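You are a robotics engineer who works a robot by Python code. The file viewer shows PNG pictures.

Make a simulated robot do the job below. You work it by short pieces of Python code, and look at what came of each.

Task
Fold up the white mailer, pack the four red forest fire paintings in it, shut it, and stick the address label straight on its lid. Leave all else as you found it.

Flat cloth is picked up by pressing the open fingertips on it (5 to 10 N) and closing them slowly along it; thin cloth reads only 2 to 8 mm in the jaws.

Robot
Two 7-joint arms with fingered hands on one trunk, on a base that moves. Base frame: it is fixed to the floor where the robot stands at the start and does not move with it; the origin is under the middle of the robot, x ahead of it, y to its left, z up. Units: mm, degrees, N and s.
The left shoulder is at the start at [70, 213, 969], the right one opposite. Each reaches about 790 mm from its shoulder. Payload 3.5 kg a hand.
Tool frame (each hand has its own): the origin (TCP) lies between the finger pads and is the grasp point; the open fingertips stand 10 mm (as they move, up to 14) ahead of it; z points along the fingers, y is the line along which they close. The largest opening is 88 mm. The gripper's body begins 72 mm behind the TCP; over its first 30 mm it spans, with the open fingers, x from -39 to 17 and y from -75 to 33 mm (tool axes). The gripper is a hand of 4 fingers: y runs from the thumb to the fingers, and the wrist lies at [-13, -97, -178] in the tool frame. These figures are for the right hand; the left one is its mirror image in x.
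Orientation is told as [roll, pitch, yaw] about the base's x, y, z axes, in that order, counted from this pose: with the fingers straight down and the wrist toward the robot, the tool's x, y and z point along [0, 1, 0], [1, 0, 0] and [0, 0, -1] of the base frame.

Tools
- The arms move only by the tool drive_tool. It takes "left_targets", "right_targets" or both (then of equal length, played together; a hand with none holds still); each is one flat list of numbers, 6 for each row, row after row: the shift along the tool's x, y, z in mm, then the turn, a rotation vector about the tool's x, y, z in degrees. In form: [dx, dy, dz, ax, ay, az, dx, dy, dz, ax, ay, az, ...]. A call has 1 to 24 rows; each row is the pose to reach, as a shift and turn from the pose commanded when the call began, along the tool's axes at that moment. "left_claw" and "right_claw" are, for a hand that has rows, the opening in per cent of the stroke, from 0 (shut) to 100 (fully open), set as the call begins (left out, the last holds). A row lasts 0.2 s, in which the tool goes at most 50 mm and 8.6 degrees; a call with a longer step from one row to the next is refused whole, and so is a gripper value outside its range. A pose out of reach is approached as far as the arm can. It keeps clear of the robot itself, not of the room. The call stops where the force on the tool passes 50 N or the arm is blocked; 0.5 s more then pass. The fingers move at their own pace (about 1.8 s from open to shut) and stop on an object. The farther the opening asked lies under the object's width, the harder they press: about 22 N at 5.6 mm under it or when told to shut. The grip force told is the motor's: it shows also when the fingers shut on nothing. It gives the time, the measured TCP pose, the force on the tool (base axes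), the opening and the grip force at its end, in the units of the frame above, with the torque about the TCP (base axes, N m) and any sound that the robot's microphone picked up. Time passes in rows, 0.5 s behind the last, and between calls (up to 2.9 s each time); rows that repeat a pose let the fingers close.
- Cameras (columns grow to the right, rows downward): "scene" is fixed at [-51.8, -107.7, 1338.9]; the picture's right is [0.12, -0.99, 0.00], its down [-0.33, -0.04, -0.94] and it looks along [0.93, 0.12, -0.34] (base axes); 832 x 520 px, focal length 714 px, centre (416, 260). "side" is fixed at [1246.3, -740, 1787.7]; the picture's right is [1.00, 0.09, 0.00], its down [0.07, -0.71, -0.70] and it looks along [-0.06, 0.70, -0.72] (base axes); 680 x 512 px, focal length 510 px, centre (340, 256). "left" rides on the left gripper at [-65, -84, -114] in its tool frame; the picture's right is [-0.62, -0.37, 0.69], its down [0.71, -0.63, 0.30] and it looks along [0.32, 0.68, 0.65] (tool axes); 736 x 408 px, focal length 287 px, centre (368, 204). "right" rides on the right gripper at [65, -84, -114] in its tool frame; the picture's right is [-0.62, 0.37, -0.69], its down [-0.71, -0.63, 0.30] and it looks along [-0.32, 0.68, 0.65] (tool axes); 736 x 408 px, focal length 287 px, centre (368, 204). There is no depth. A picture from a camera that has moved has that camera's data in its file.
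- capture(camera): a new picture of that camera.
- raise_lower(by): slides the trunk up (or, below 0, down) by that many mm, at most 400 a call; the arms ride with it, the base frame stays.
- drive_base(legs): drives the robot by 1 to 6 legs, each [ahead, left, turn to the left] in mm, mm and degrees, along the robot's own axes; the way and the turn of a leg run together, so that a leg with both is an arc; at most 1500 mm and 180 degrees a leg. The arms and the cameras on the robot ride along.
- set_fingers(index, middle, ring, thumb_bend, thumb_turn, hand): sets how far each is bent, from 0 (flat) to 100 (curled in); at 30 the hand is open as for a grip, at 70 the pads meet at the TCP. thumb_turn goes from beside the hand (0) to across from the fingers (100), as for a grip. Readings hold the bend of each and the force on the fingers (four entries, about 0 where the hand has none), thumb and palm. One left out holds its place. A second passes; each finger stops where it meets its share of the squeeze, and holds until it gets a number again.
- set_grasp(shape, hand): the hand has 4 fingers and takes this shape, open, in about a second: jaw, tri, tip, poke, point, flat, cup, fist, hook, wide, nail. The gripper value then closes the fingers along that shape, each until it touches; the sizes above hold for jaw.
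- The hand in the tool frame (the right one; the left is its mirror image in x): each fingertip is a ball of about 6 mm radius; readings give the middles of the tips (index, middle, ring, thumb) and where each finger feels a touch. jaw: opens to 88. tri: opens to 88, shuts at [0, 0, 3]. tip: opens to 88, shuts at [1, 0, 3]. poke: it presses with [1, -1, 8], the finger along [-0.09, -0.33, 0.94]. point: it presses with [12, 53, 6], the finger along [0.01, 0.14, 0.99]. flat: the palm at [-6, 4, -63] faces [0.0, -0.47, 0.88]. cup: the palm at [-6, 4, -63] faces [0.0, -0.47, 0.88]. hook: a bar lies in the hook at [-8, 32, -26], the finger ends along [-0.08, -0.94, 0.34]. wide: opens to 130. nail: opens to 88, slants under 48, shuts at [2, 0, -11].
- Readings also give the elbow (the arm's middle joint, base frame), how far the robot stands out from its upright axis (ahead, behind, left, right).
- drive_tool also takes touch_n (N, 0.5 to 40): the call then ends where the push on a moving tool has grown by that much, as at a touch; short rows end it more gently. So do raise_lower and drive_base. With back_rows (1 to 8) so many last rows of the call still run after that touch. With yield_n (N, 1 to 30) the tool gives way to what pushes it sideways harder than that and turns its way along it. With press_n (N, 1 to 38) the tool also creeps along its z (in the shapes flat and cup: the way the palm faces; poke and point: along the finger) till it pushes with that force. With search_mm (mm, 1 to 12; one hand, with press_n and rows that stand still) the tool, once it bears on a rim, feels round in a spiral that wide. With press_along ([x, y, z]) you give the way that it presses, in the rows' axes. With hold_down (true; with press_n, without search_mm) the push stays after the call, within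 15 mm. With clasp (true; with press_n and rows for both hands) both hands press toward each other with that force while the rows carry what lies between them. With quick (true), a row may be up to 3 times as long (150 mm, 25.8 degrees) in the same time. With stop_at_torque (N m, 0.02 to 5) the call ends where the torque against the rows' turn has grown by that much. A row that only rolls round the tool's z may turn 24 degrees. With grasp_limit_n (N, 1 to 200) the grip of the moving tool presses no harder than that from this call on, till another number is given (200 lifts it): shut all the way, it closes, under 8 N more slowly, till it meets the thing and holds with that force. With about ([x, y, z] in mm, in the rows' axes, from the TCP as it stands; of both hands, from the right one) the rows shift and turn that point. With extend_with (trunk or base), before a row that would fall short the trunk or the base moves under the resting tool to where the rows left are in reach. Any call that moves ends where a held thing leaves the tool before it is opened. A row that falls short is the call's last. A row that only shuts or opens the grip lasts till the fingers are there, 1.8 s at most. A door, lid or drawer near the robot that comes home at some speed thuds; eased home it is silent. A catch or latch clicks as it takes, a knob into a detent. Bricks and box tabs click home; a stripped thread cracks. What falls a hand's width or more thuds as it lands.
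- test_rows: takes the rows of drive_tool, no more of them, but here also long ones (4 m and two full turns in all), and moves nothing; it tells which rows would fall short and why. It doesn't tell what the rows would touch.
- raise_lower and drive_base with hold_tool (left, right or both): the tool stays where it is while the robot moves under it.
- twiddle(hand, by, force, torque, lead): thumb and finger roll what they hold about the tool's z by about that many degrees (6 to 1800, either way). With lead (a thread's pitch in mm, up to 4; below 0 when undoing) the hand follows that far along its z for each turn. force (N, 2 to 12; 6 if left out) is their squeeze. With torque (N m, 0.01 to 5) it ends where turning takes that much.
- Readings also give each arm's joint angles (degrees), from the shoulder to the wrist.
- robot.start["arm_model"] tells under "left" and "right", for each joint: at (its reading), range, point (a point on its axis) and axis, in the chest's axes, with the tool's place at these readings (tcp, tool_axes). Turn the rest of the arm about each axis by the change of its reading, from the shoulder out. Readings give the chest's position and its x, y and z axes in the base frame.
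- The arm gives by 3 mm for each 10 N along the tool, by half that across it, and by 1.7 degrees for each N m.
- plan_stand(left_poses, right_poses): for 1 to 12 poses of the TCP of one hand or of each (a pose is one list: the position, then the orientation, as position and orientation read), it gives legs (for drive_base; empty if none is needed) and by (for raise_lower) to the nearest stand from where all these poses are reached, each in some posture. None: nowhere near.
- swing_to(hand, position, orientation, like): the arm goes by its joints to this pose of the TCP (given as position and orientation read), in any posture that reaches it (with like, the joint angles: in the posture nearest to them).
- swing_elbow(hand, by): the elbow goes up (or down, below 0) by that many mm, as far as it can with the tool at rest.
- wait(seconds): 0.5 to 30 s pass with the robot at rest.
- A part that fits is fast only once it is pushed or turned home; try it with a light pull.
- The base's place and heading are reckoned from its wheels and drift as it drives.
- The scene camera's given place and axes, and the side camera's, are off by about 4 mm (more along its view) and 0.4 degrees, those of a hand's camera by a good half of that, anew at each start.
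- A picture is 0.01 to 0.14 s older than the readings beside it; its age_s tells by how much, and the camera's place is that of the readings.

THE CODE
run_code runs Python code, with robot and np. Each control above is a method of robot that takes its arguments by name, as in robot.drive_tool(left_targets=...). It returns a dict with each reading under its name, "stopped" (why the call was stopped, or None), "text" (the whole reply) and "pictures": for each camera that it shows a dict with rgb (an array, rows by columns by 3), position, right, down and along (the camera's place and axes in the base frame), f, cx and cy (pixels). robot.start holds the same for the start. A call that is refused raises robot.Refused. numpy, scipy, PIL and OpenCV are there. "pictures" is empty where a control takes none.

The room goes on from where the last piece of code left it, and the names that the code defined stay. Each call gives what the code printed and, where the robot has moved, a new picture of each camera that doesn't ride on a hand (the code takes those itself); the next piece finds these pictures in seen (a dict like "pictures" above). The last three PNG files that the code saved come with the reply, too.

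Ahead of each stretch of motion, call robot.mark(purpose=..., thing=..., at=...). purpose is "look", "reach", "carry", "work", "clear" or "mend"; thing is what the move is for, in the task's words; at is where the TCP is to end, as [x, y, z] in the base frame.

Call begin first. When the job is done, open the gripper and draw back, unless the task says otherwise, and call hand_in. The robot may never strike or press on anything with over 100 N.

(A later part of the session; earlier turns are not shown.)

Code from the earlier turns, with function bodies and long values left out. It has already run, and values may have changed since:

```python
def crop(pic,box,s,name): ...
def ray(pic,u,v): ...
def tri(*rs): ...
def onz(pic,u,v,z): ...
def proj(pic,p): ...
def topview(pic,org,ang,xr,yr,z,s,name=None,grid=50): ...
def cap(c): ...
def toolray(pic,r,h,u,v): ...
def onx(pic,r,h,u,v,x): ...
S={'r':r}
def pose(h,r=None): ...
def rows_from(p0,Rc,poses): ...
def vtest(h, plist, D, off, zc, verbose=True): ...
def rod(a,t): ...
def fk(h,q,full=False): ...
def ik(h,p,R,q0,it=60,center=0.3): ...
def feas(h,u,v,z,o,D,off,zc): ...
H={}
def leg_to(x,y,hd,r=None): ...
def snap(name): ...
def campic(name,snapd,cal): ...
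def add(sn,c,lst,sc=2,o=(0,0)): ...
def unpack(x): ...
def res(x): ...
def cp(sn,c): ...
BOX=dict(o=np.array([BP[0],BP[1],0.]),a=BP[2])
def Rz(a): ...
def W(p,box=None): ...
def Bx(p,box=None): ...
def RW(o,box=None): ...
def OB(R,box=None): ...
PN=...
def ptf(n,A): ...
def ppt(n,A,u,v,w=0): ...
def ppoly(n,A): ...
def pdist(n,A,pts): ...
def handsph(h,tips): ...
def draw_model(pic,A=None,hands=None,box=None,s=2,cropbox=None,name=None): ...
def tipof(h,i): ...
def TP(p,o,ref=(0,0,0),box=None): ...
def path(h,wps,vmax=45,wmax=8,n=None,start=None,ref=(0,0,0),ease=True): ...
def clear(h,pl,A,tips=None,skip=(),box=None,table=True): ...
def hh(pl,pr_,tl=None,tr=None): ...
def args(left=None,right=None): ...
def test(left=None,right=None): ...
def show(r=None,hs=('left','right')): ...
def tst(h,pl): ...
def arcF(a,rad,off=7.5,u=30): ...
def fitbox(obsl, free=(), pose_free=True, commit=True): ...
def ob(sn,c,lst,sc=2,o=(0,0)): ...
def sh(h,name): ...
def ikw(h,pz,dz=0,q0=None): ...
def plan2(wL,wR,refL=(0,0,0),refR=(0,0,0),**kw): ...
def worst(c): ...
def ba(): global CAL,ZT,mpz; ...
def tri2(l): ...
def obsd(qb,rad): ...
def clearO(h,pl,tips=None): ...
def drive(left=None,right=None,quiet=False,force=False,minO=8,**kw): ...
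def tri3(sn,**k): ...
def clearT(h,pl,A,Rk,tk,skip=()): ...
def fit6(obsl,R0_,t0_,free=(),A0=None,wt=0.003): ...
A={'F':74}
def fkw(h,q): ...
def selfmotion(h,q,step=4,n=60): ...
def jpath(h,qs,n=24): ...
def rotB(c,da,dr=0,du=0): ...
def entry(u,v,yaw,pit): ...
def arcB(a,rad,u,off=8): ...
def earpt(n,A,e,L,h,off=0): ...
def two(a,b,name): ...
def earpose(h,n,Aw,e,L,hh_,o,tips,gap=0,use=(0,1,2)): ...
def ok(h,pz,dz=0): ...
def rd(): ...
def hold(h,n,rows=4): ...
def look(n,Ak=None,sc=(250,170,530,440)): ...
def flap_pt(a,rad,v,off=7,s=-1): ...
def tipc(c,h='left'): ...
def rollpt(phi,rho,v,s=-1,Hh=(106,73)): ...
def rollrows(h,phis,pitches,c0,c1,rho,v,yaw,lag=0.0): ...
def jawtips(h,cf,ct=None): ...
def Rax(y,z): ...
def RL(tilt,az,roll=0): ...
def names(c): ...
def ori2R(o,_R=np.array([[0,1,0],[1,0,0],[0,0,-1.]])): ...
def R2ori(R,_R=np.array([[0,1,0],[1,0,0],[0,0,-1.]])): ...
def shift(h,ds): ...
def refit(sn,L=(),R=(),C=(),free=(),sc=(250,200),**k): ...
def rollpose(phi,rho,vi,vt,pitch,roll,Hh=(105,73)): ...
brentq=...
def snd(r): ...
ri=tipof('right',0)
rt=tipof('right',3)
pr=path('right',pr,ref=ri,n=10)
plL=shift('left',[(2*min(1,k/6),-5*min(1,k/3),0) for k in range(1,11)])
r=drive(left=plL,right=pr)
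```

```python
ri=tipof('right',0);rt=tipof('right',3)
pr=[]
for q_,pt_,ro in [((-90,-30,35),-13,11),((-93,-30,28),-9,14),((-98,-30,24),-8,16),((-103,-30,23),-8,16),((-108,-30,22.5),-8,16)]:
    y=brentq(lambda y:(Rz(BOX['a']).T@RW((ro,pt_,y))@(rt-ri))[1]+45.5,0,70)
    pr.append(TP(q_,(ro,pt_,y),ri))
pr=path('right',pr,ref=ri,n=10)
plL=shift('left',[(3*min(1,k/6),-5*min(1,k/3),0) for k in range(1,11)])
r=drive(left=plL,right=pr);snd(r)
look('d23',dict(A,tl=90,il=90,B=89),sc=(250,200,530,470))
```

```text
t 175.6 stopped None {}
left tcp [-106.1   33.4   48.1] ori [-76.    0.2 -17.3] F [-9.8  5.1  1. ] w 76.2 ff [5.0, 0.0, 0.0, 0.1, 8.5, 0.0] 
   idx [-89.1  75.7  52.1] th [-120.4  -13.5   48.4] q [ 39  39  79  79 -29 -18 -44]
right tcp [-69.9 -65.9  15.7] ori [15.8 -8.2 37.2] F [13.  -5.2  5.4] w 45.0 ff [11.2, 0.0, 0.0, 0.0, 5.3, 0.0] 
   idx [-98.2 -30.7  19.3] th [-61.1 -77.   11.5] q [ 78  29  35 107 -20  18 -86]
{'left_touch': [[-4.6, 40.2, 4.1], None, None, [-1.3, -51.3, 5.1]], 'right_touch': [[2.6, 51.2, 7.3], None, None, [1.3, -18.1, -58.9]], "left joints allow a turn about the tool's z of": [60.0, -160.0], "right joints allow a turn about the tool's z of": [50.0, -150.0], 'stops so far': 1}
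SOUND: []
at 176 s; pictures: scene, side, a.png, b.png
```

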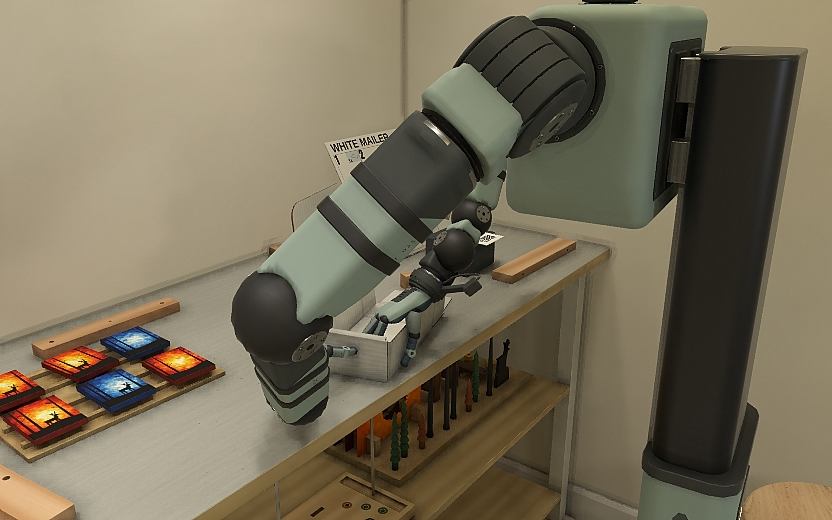

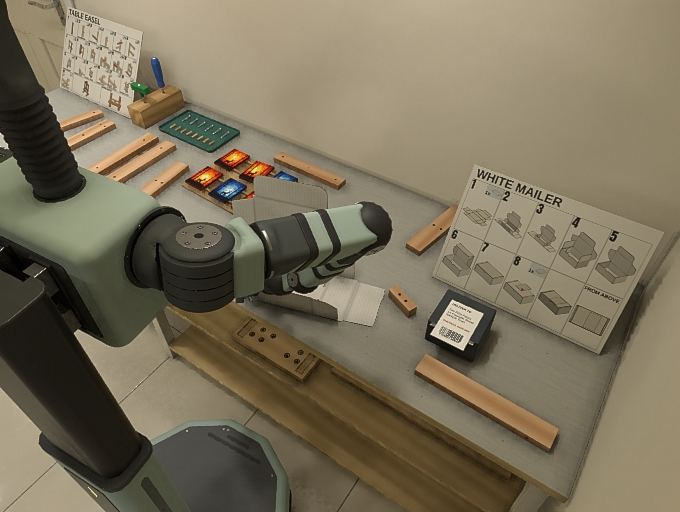

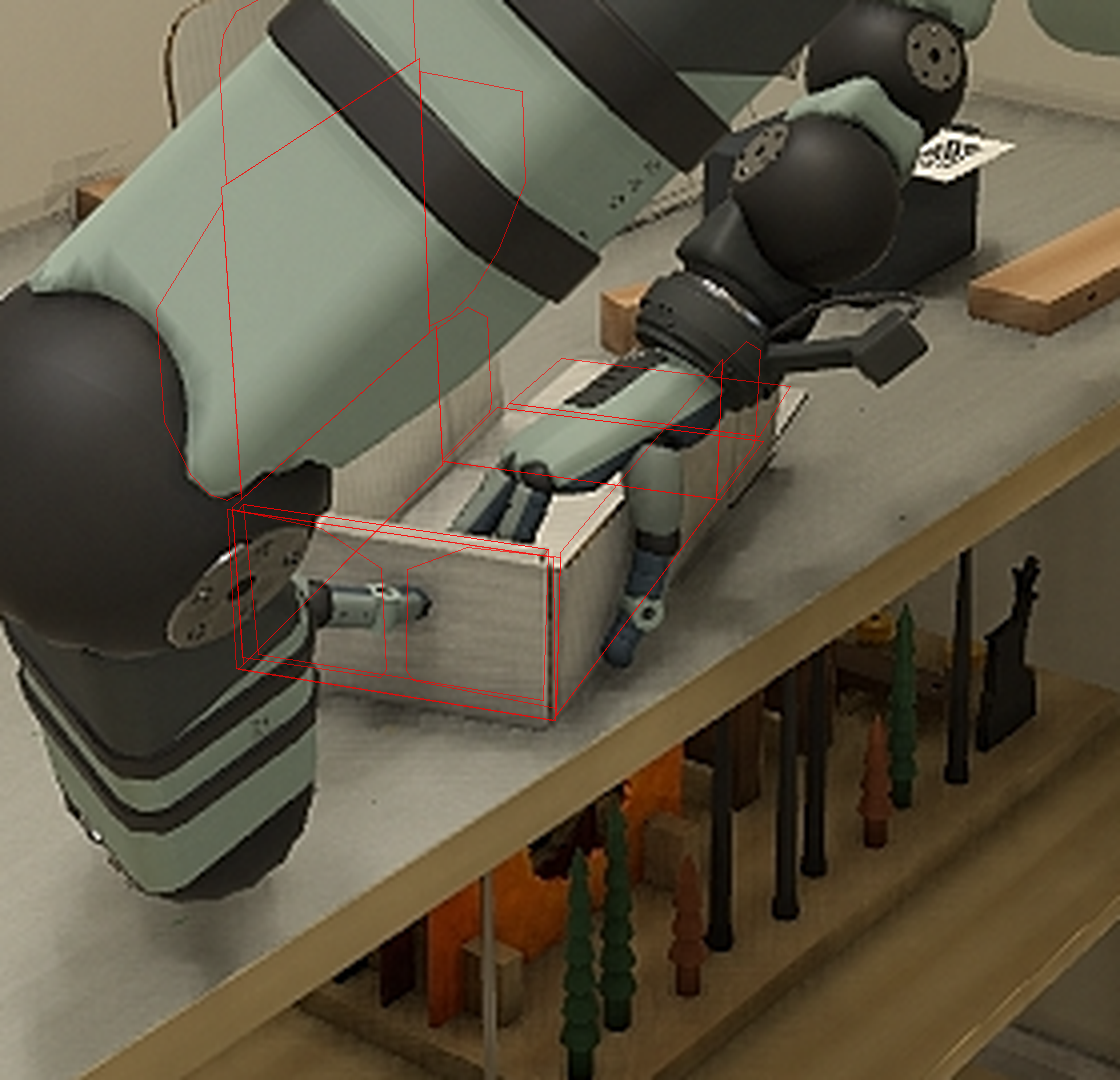

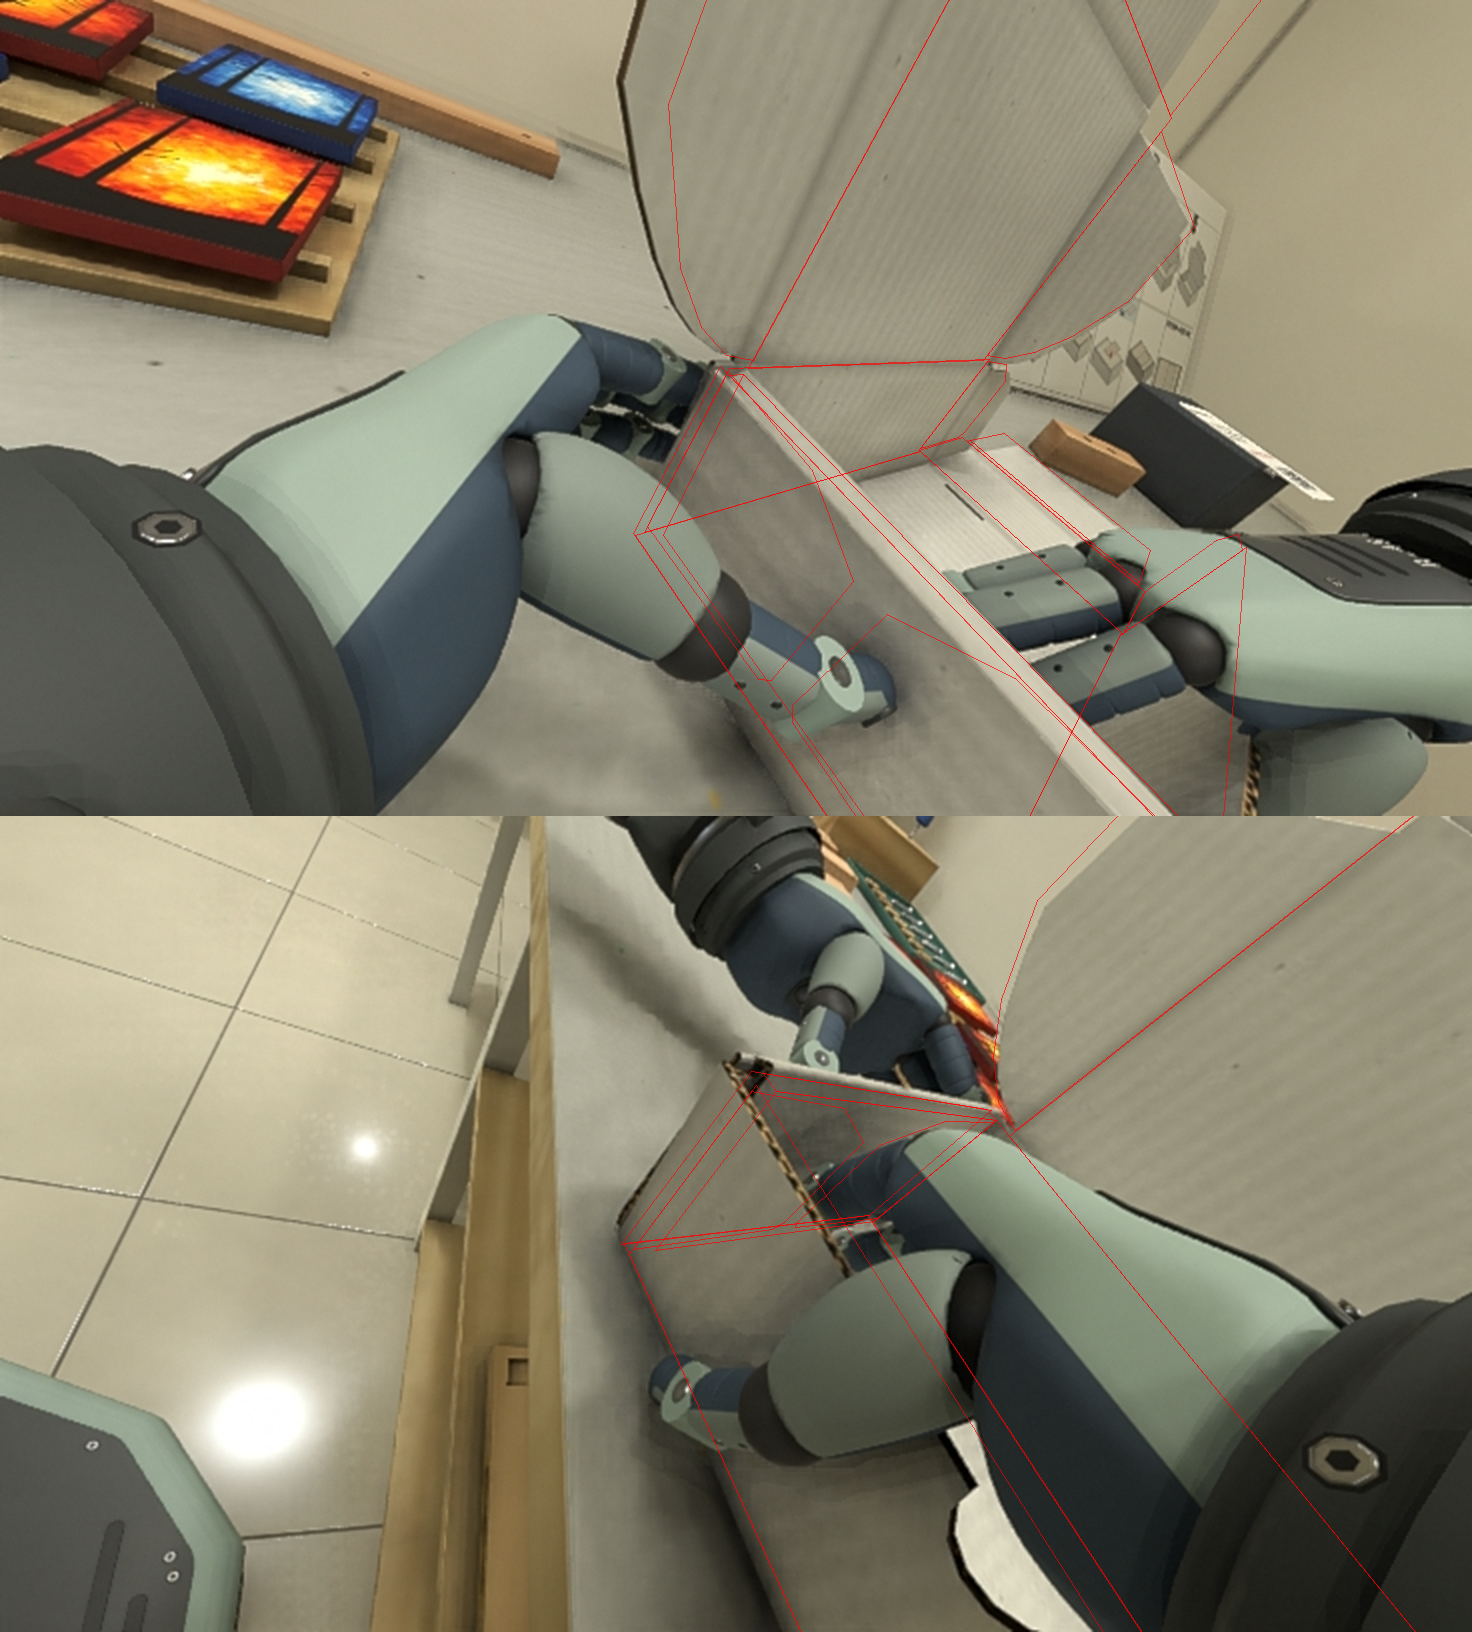

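```python
crop(H['d23']['right'],(340,105,440,185),12,'a.png')
crop(H['d23']['left'],(335,160,415,225),14,'b.png')
print([k for k in H])
crop(H['d15']['left'],(490,30,640,215),7,'c.png')
```

```text
['mid', 's1', 's2', 'a1', 'a2', 'a3', 'a4', 'a5', 'a6', 'b1', 'b2', 'b3', 'b4', 'b5', 'b6', 'b7', 'b8', 'b9', 'c1', 'c2', 'c3', 'c4', 'c5', 'c6', 'c2_0', 'd1', 'd2', 'd3', 'd4', 'd5', 'd6', 'd7', 'd8', 'd9', 'd10', 'd11', 'd12', 'd13a', 'd13', 'd14', 'd15a', 'd15', 'd16a', 'd16', 'd17', 'd18', 'd19', 'd20', 'd21', 'd22', 'd23']
at 176 s; pictures: a.png, b.png, c.png
```

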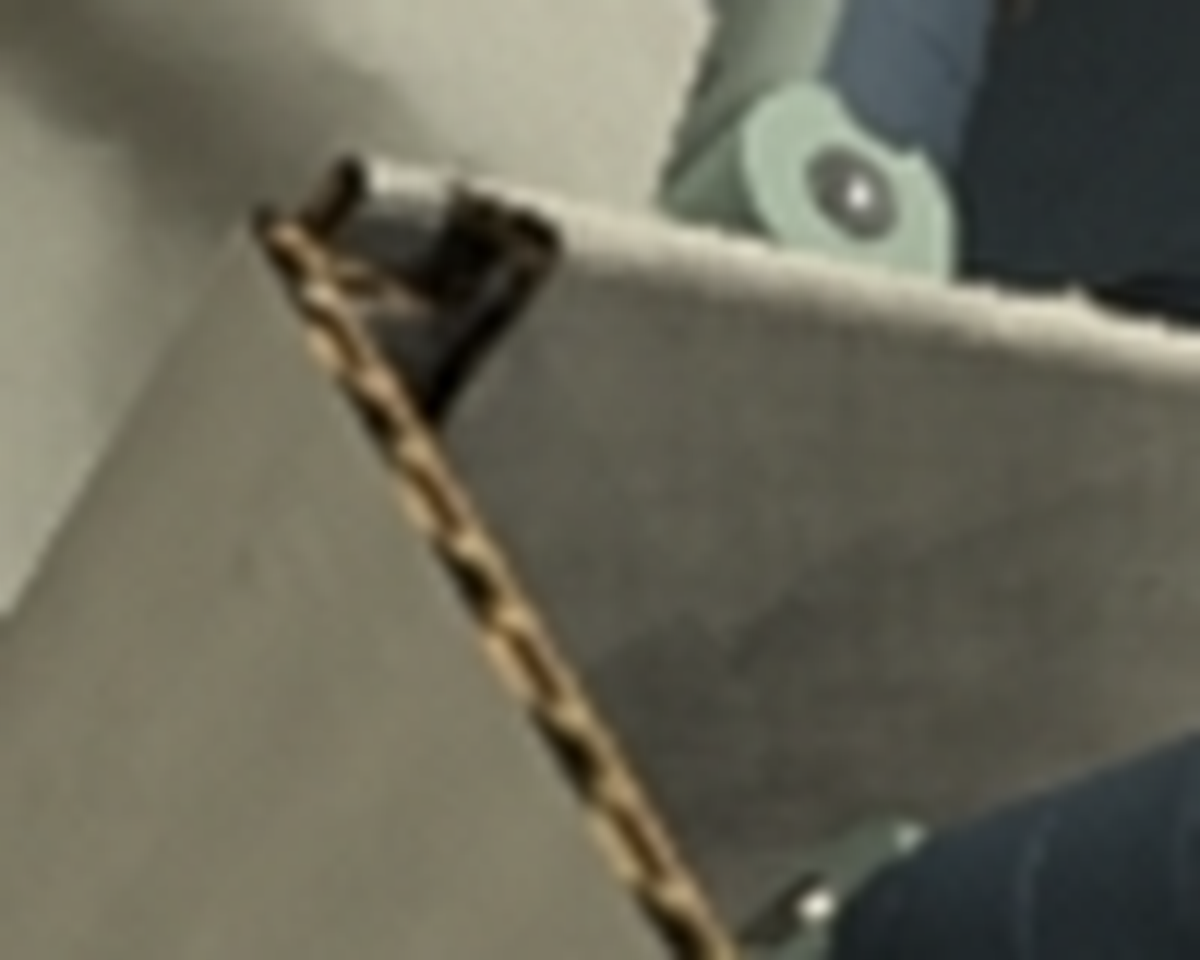

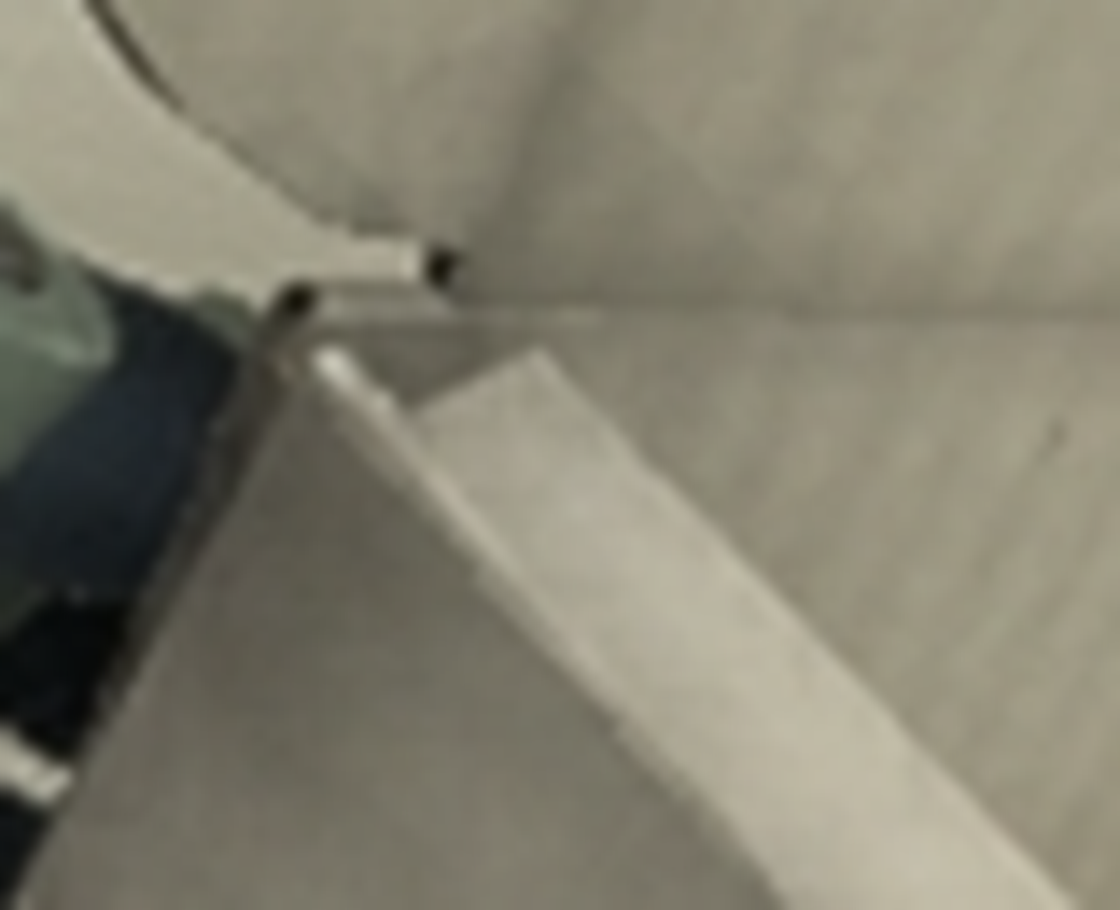

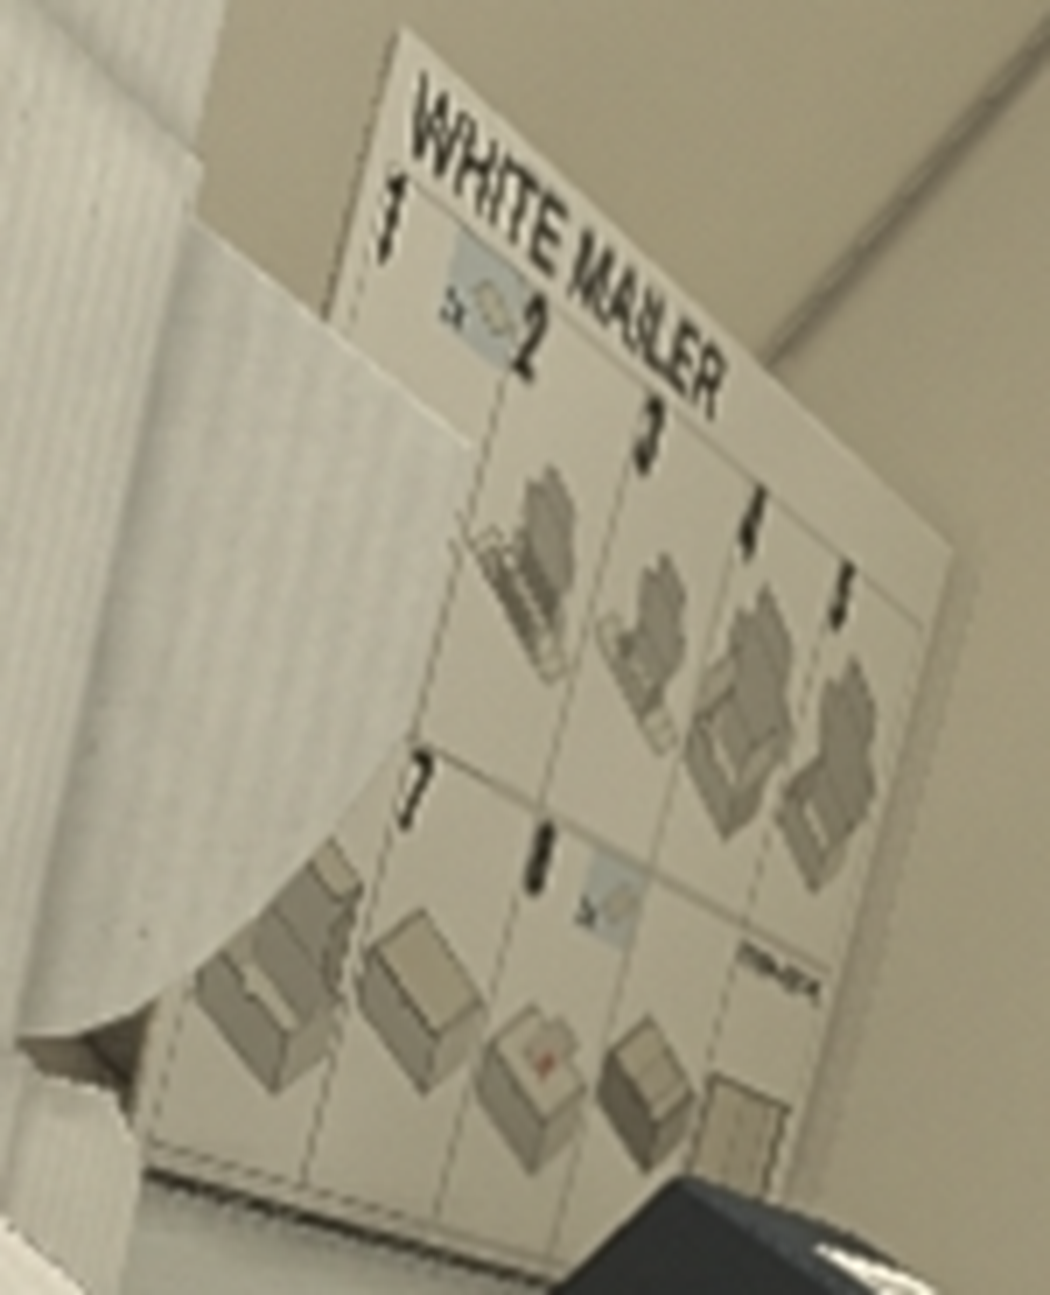

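```python
import inspect
snap('e0')
from PIL import Image
for c in ['left','right']:
    im=Image.fromarray(cp('e0',c)['rgb']);im.resize((im.width*2,im.height*2),Image.LANCZOS).save(c+'.png')
im=Image.fromarray(cp('e0','scene')['rgb']).crop((250,170,530,440));im.resize((im.width*4,im.height*4),Image.LANCZOS).save('a.png')
```

```text
at 178 s; pictures: left.png, right.png, a.png
```

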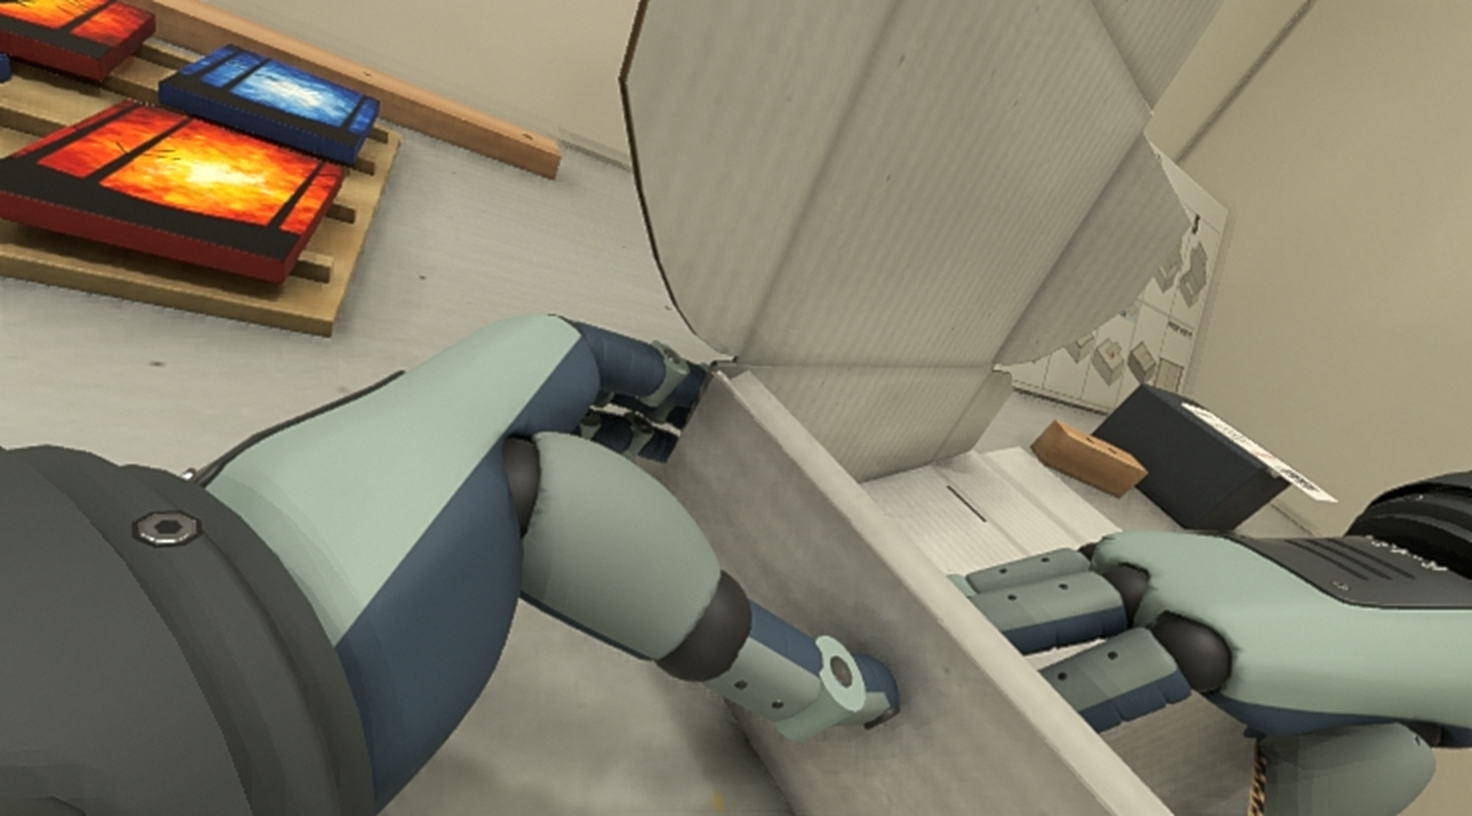

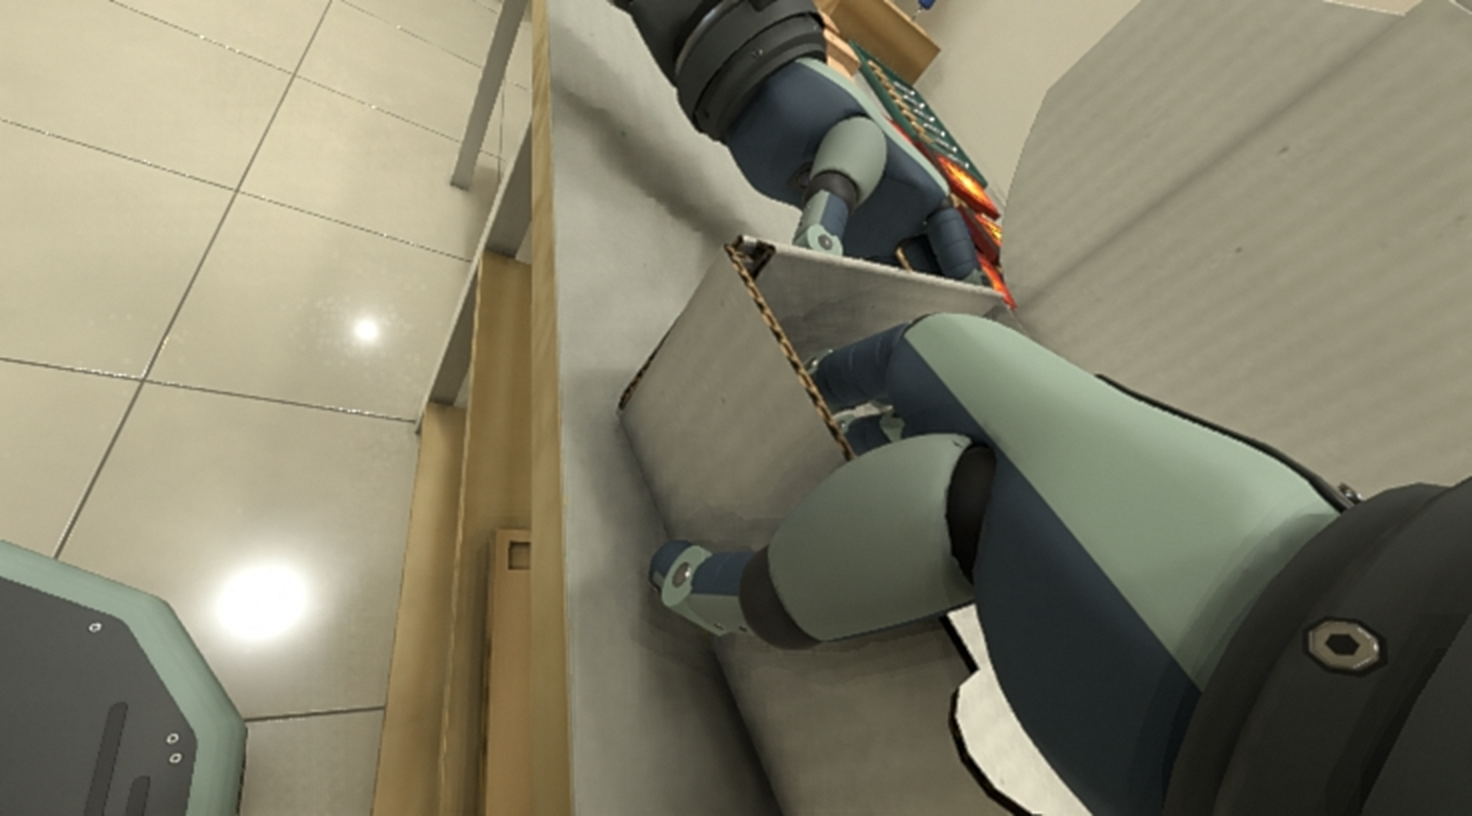

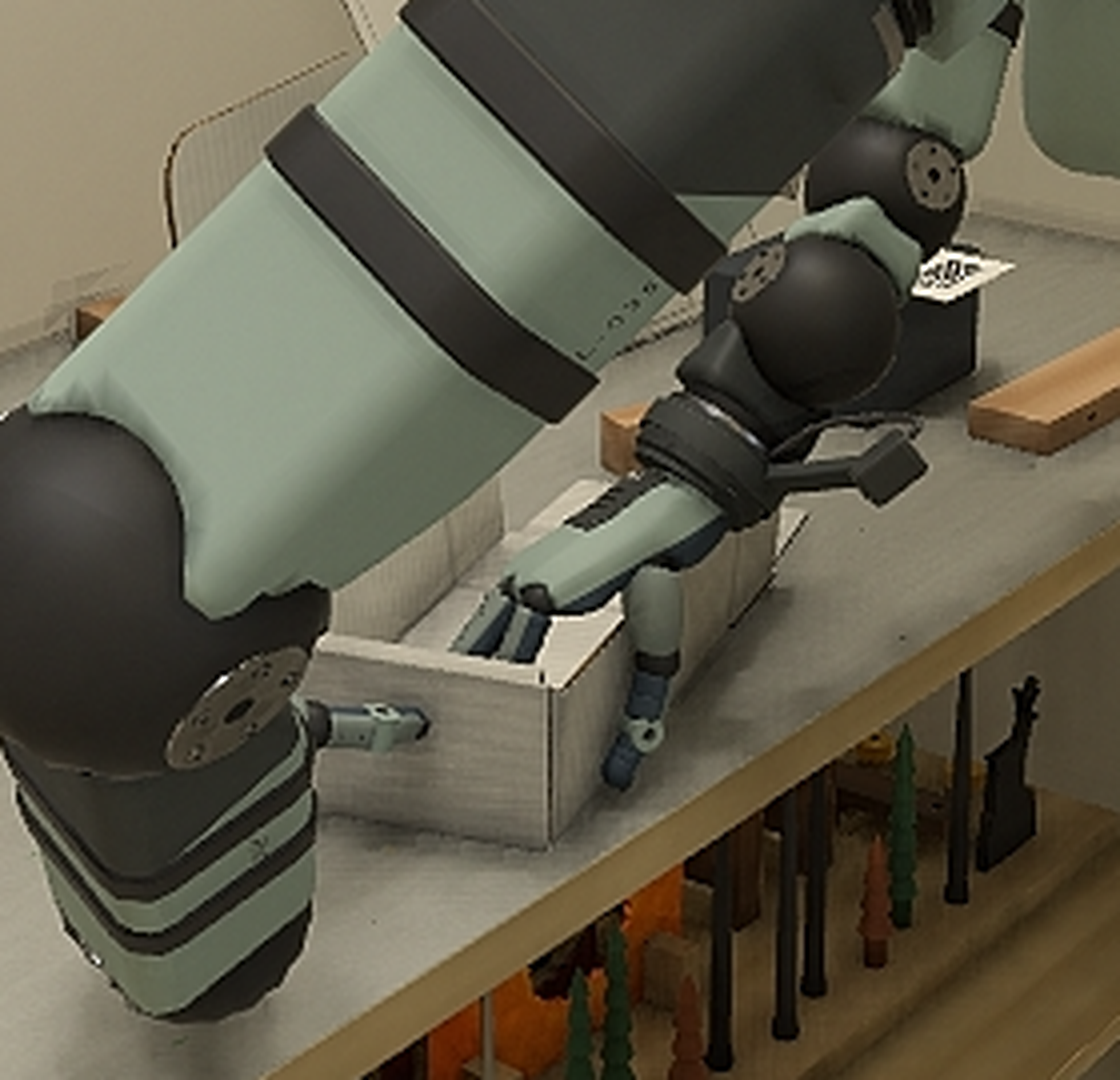

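```python
crop(cp('e0','right'),(340,100,420,160),14,'a.png')
ps=cp('e0','side');print(proj(ps,W([[-103,0,0],[103,0,0]])))
c=proj(ps,W([[-30,0,30]]))[0].astype(int)
crop(ps,(c[0]-70,c[1]-55,c[0]+70,c[1]+55),8,'b.png')
print(PN['il'],PN['tl'],PN['ol'],PN['eFl'],PN['F'])
```

```text
[[249.3 275.5]
 [324.8 292.3]]
('tl', (-185, 0), (0, 1), [(-185, -64), (-250.5, -61), (-250.5, 61), (-185, 64)]) ('ol', (-179, 0), (0, 1), [(-179, -64), (-185, -64), (-185, 64), (-179, 64)]) ('base', (-109, 0), (0, 1), [(-109, -68), (-179, -68), (-179, 68), (-109, 68)]) ('F', (-105, 0), (0, 1), [(-105, -70), (-165, -70), (-168, -74), (-168, -118), (-143, -132), (-105, -135)]) ('base', (0, -67), (-1, 0), [(-105, -67), (105, -67), (105, -137), (-105, -137)])
at 178 s; pictures: a.png, b.png
```

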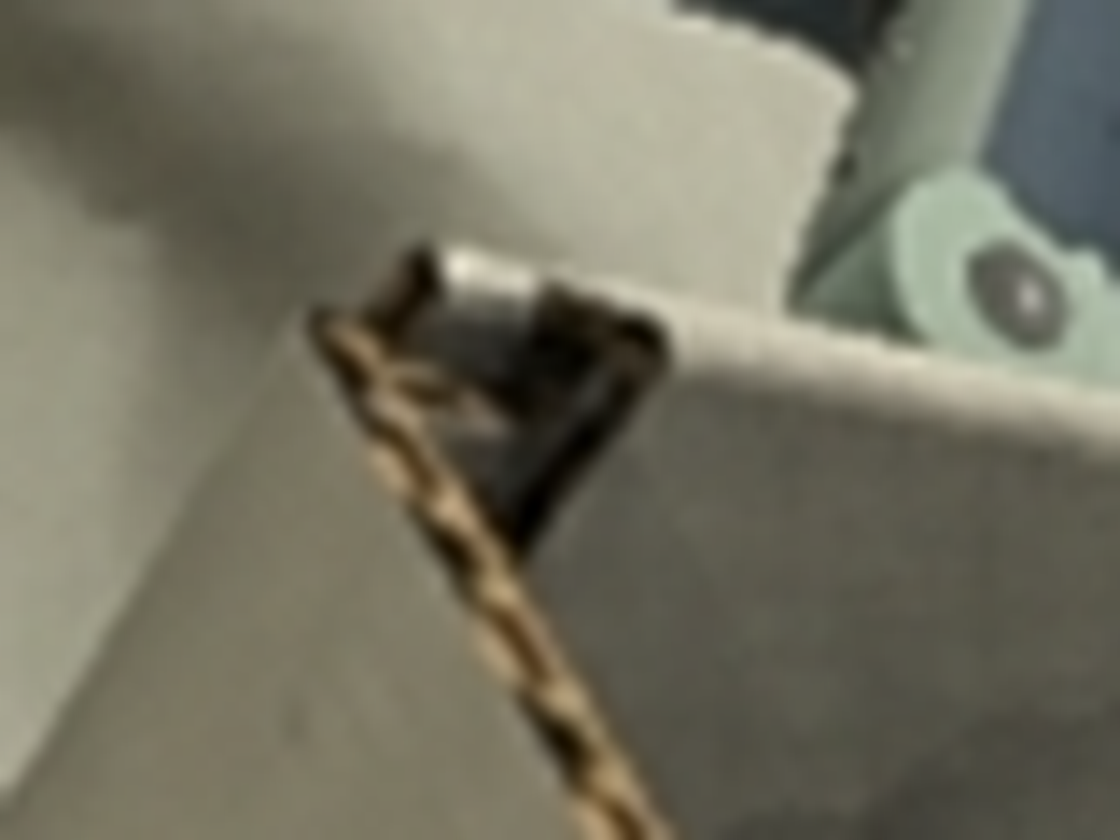

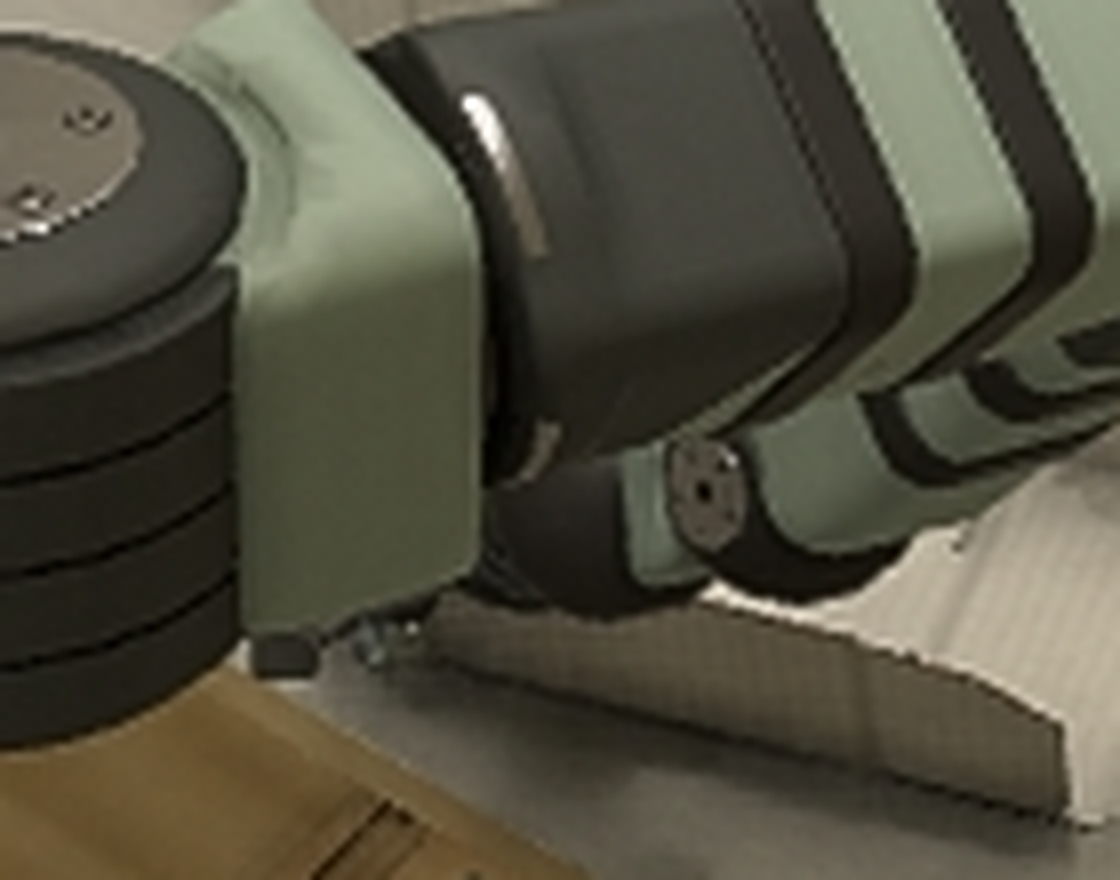

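```python
pr=cp('e0','right')
def px(P): return (proj(pr,W(np.array(P,float)))-[340,100])*14
o=np.array([-109,-64,71.])
print(px([o]), px([o+[6,0,0]])-px([o]), px([o+[0,6,0]])-px([o]), px([o+[0,0,6]])-px([o]))
print(Bx(pr['position']))
im=Image.fromarray(pr['rgb']).crop((355,108,400,145)); im=im.resize((45*24,37*24),Image.BICUBIC)
a=np.asarray(im).astype(float); a=(np.clip(a/160,0,1)**0.6*255).astype(np.uint8); Image.fromarray(a).save('a.png')
pl=cp('e0','left'); im=Image.fromarray(pl['rgb']).crop((340,165,400,210)); im=im.resize((60*18,45*18),Image.BICUBIC); im.save('b.png')
def pxl(P): return (proj(pl,W(np.array(P,float)))-[340,165])*18
o=np.array([-109,64,71.])
print(pxl([o]), pxl([o+[6,0,0]])-pxl([o]), pxl([o+[0,-6,0]])-pxl([o]), pxl([o+[0,0,6]])-pxl([o]),Bx(pl['position']))
```

```text
[[584.  412.8]] [[ 86.4 134.3]] [[120.3  19. ]] [[ 107.9 -138. ]]
[ -35.6 -163.   128.8]
[[464.8 408.3]] [[130.1  -5.9]] [[118.6 123.2]] [[  86.8 -158.3]] [-224.6  -18.5  139.7]
at 178 s; pictures: a.png, b.png
```

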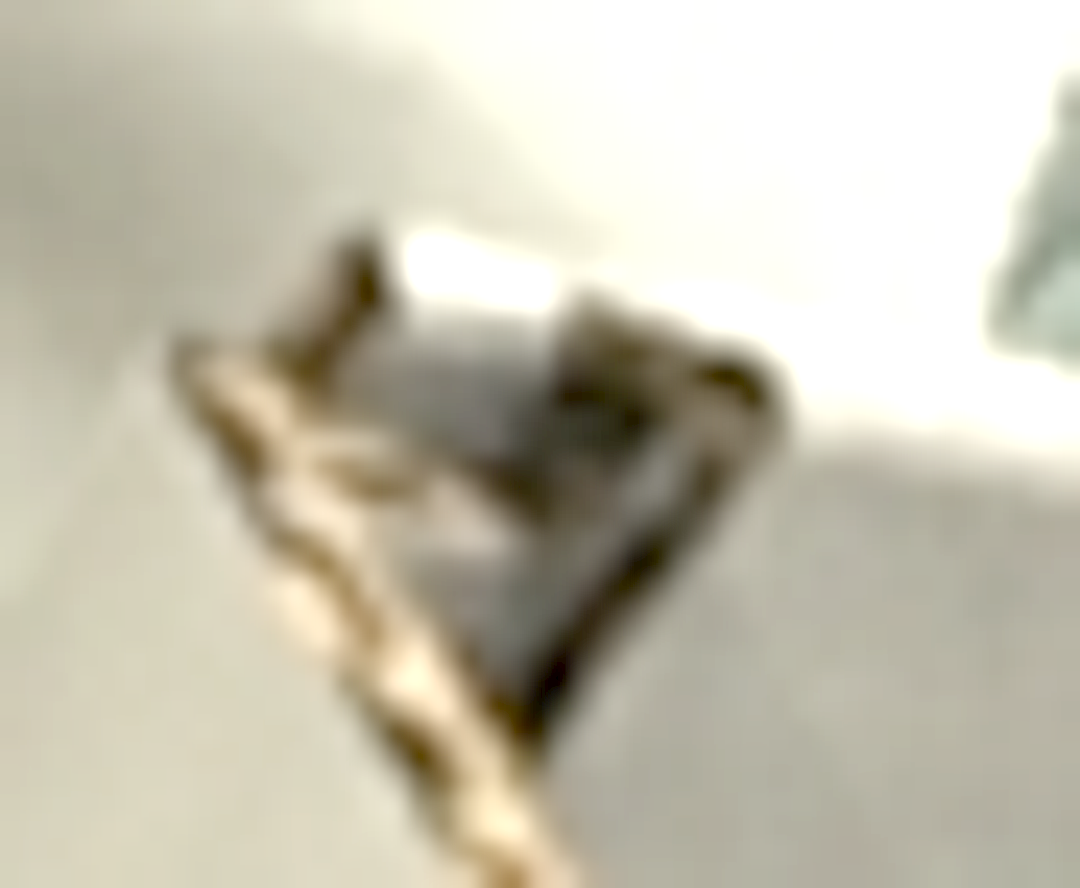

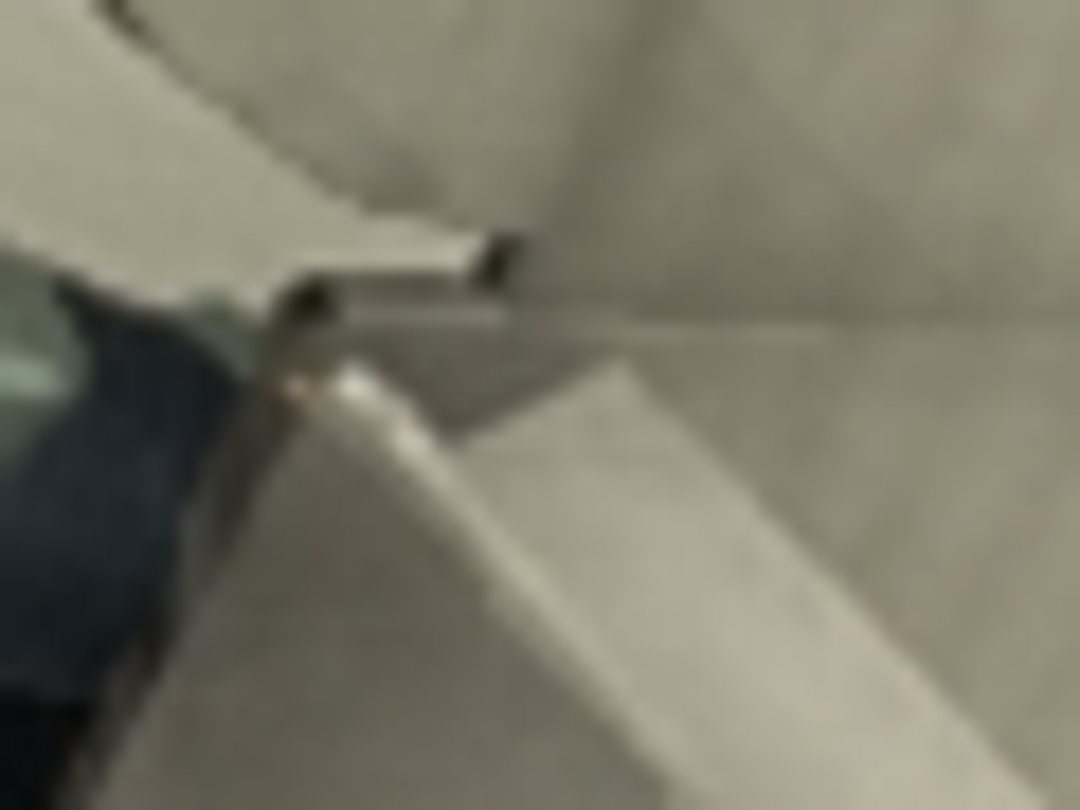

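```python
p_,R_=pose('right');ti_=np.array(S['r']['right_fingertips'][0])
tipb=Bx(p_+R_@ti_);piv=Bx(p_+R_@np.array([1.3,-18.1,-58.9]));print(tipb,piv)
vax=Rz(BOX['a'])@np.array([0,1.,0])
Rn=rod(vax,np.radians(-8))@R_
pz=TP(tipb+[-2,0,-7],Rn,ti_)
print(Bx(pz[0]+Rn@np.array([1.3,-18.1,-58.9])),[Bx(pz[0]+Rn@np.array(t)) for t in S['r']['right_fingertips']],OB(Rn))
pl_=path('right',[pz],n=6,ref=ti_)
print(robot.test_rows(**args(None,pl_))['text'])
```

```text
[-98.2 -30.7  19.3] [-42.3 -77.7  69.5]
[-51.9 -77.7  69.8] [array([-100.2,  -30.7,   12.3]), array([-95.9, -22.8,  11.6]), array([-83.5, -12.6,  11.1]), array([-62.4, -77. ,   9.7])] [ 9.4 -3.3 37.8]
every row is in reach
right fingertips at the last pose, as now bent (base frame): [[930.0, 76.0, 813.0], [937.0, 82.0, 811.0], [952.0, 89.0, 812.0], [957.0, 22.0, 809.0]]
at 180 s; pictures: scene, side
```

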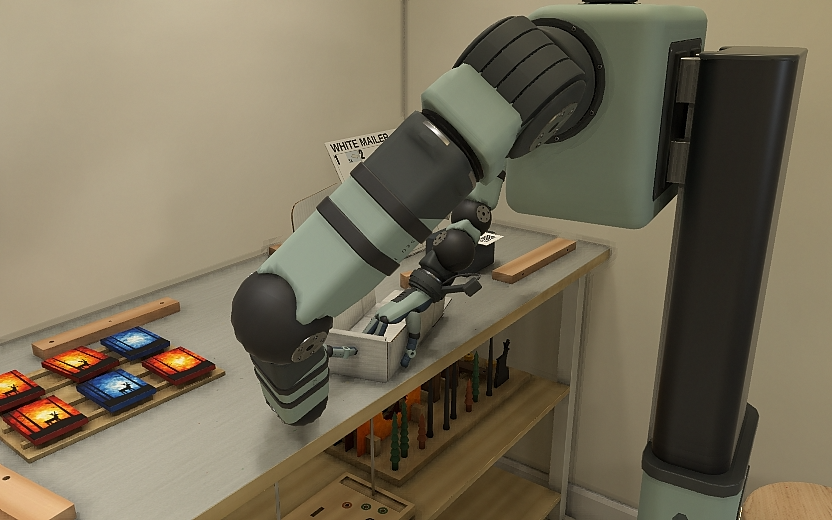

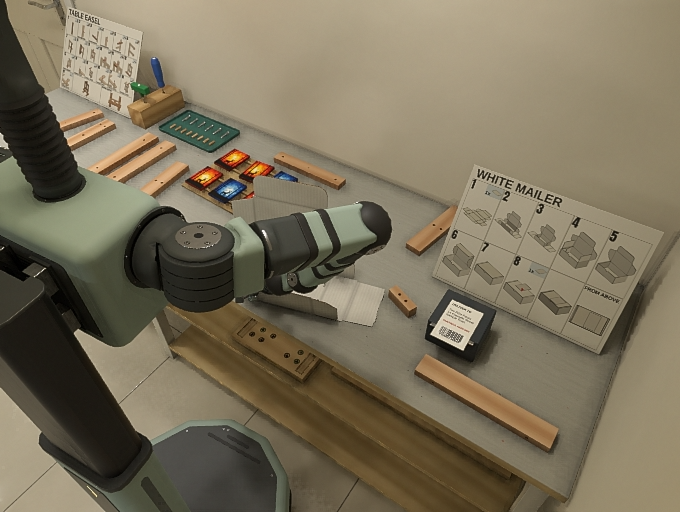

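```python
Rn=rod(vax,np.radians(-7))@R_
pz=TP(tipb+[-1,0,-6.5],Rn,ti_)
robot.mark(purpose='work',thing='white mailer: press the left side wall tabs into their slots',at=pz[0].tolist())
r=drive(right=path('right',[pz],n=5,ref=ti_),quiet=True);show();snd(r)
snap('e1')
def zoom2(sn):
    a=Image.fromarray(cp(sn,'left')['rgb']).resize((1472,816),Image.LANCZOS);b=Image.fromarray(cp(sn,'right')['rgb']).resize((1472,816),Image.LANCZOS);two(a,b,'b.png')
def zpt(sn,c,P,w=30,s=16,name='a.png'):
    pc=cp(sn,c);q=proj(pc,W(np.array([P],float)))[0].astype(int);bx=(q[0]-w,q[1]-int(w*.75),q[0]+w,q[1]+int(w*.75))
    im=Image.fromarray(pc['rgb']).crop(bx);im=im.resize((im.width*s,im.height*s),Image.BICUBIC)
    if name: im.save(name)
    return im,bx
two(zpt('e1','left',(-107,64,71),name=None)[0],zpt('e1','right',(-107,-64,71),name=None)[0],'a.png');zoom2('e1')
```

```text
t 181.2 stopped None {}
left tcp [-105.5   34.1   47.7] ori [-76.    0.2 -17.5] F [-9.6  4.6 -0.6] w 76.2 ff [6.7, 0.0, 0.1, 0.1, 9.3, 0.0] 
   idx [-88.2  74.   51. ] th [-120.4  -12.4   48.5] q [ 39  39  79  79 -29 -18 -44]
right tcp [-71.3 -66.8  12.9] ori [10.2 -4.1 37.7] F [11.4 -4.2  5. ] w 45.8 ff [11.6, 0.0, 0.1, 0.1, 3.5, 0.0] 
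   idx [-99.8 -31.6  13.1] th [-62.2 -77.3   9. ] q [ 80  26  35 109 -13  26 -84]
{'left_touch': [[-5.2, 40.9, 4.4], None, None, [-2.9, -51.8, 5.7]], 'right_touch': [[2.0, 52.0, 6.5], None, None, [-0.9, -18.2, -59.4]], "right joints allow a turn about the tool's z of": [50.0, -150.0], 'stops so far': 1}
SOUND: []
at 181 s; pictures: scene, side, a.png, b.png
```

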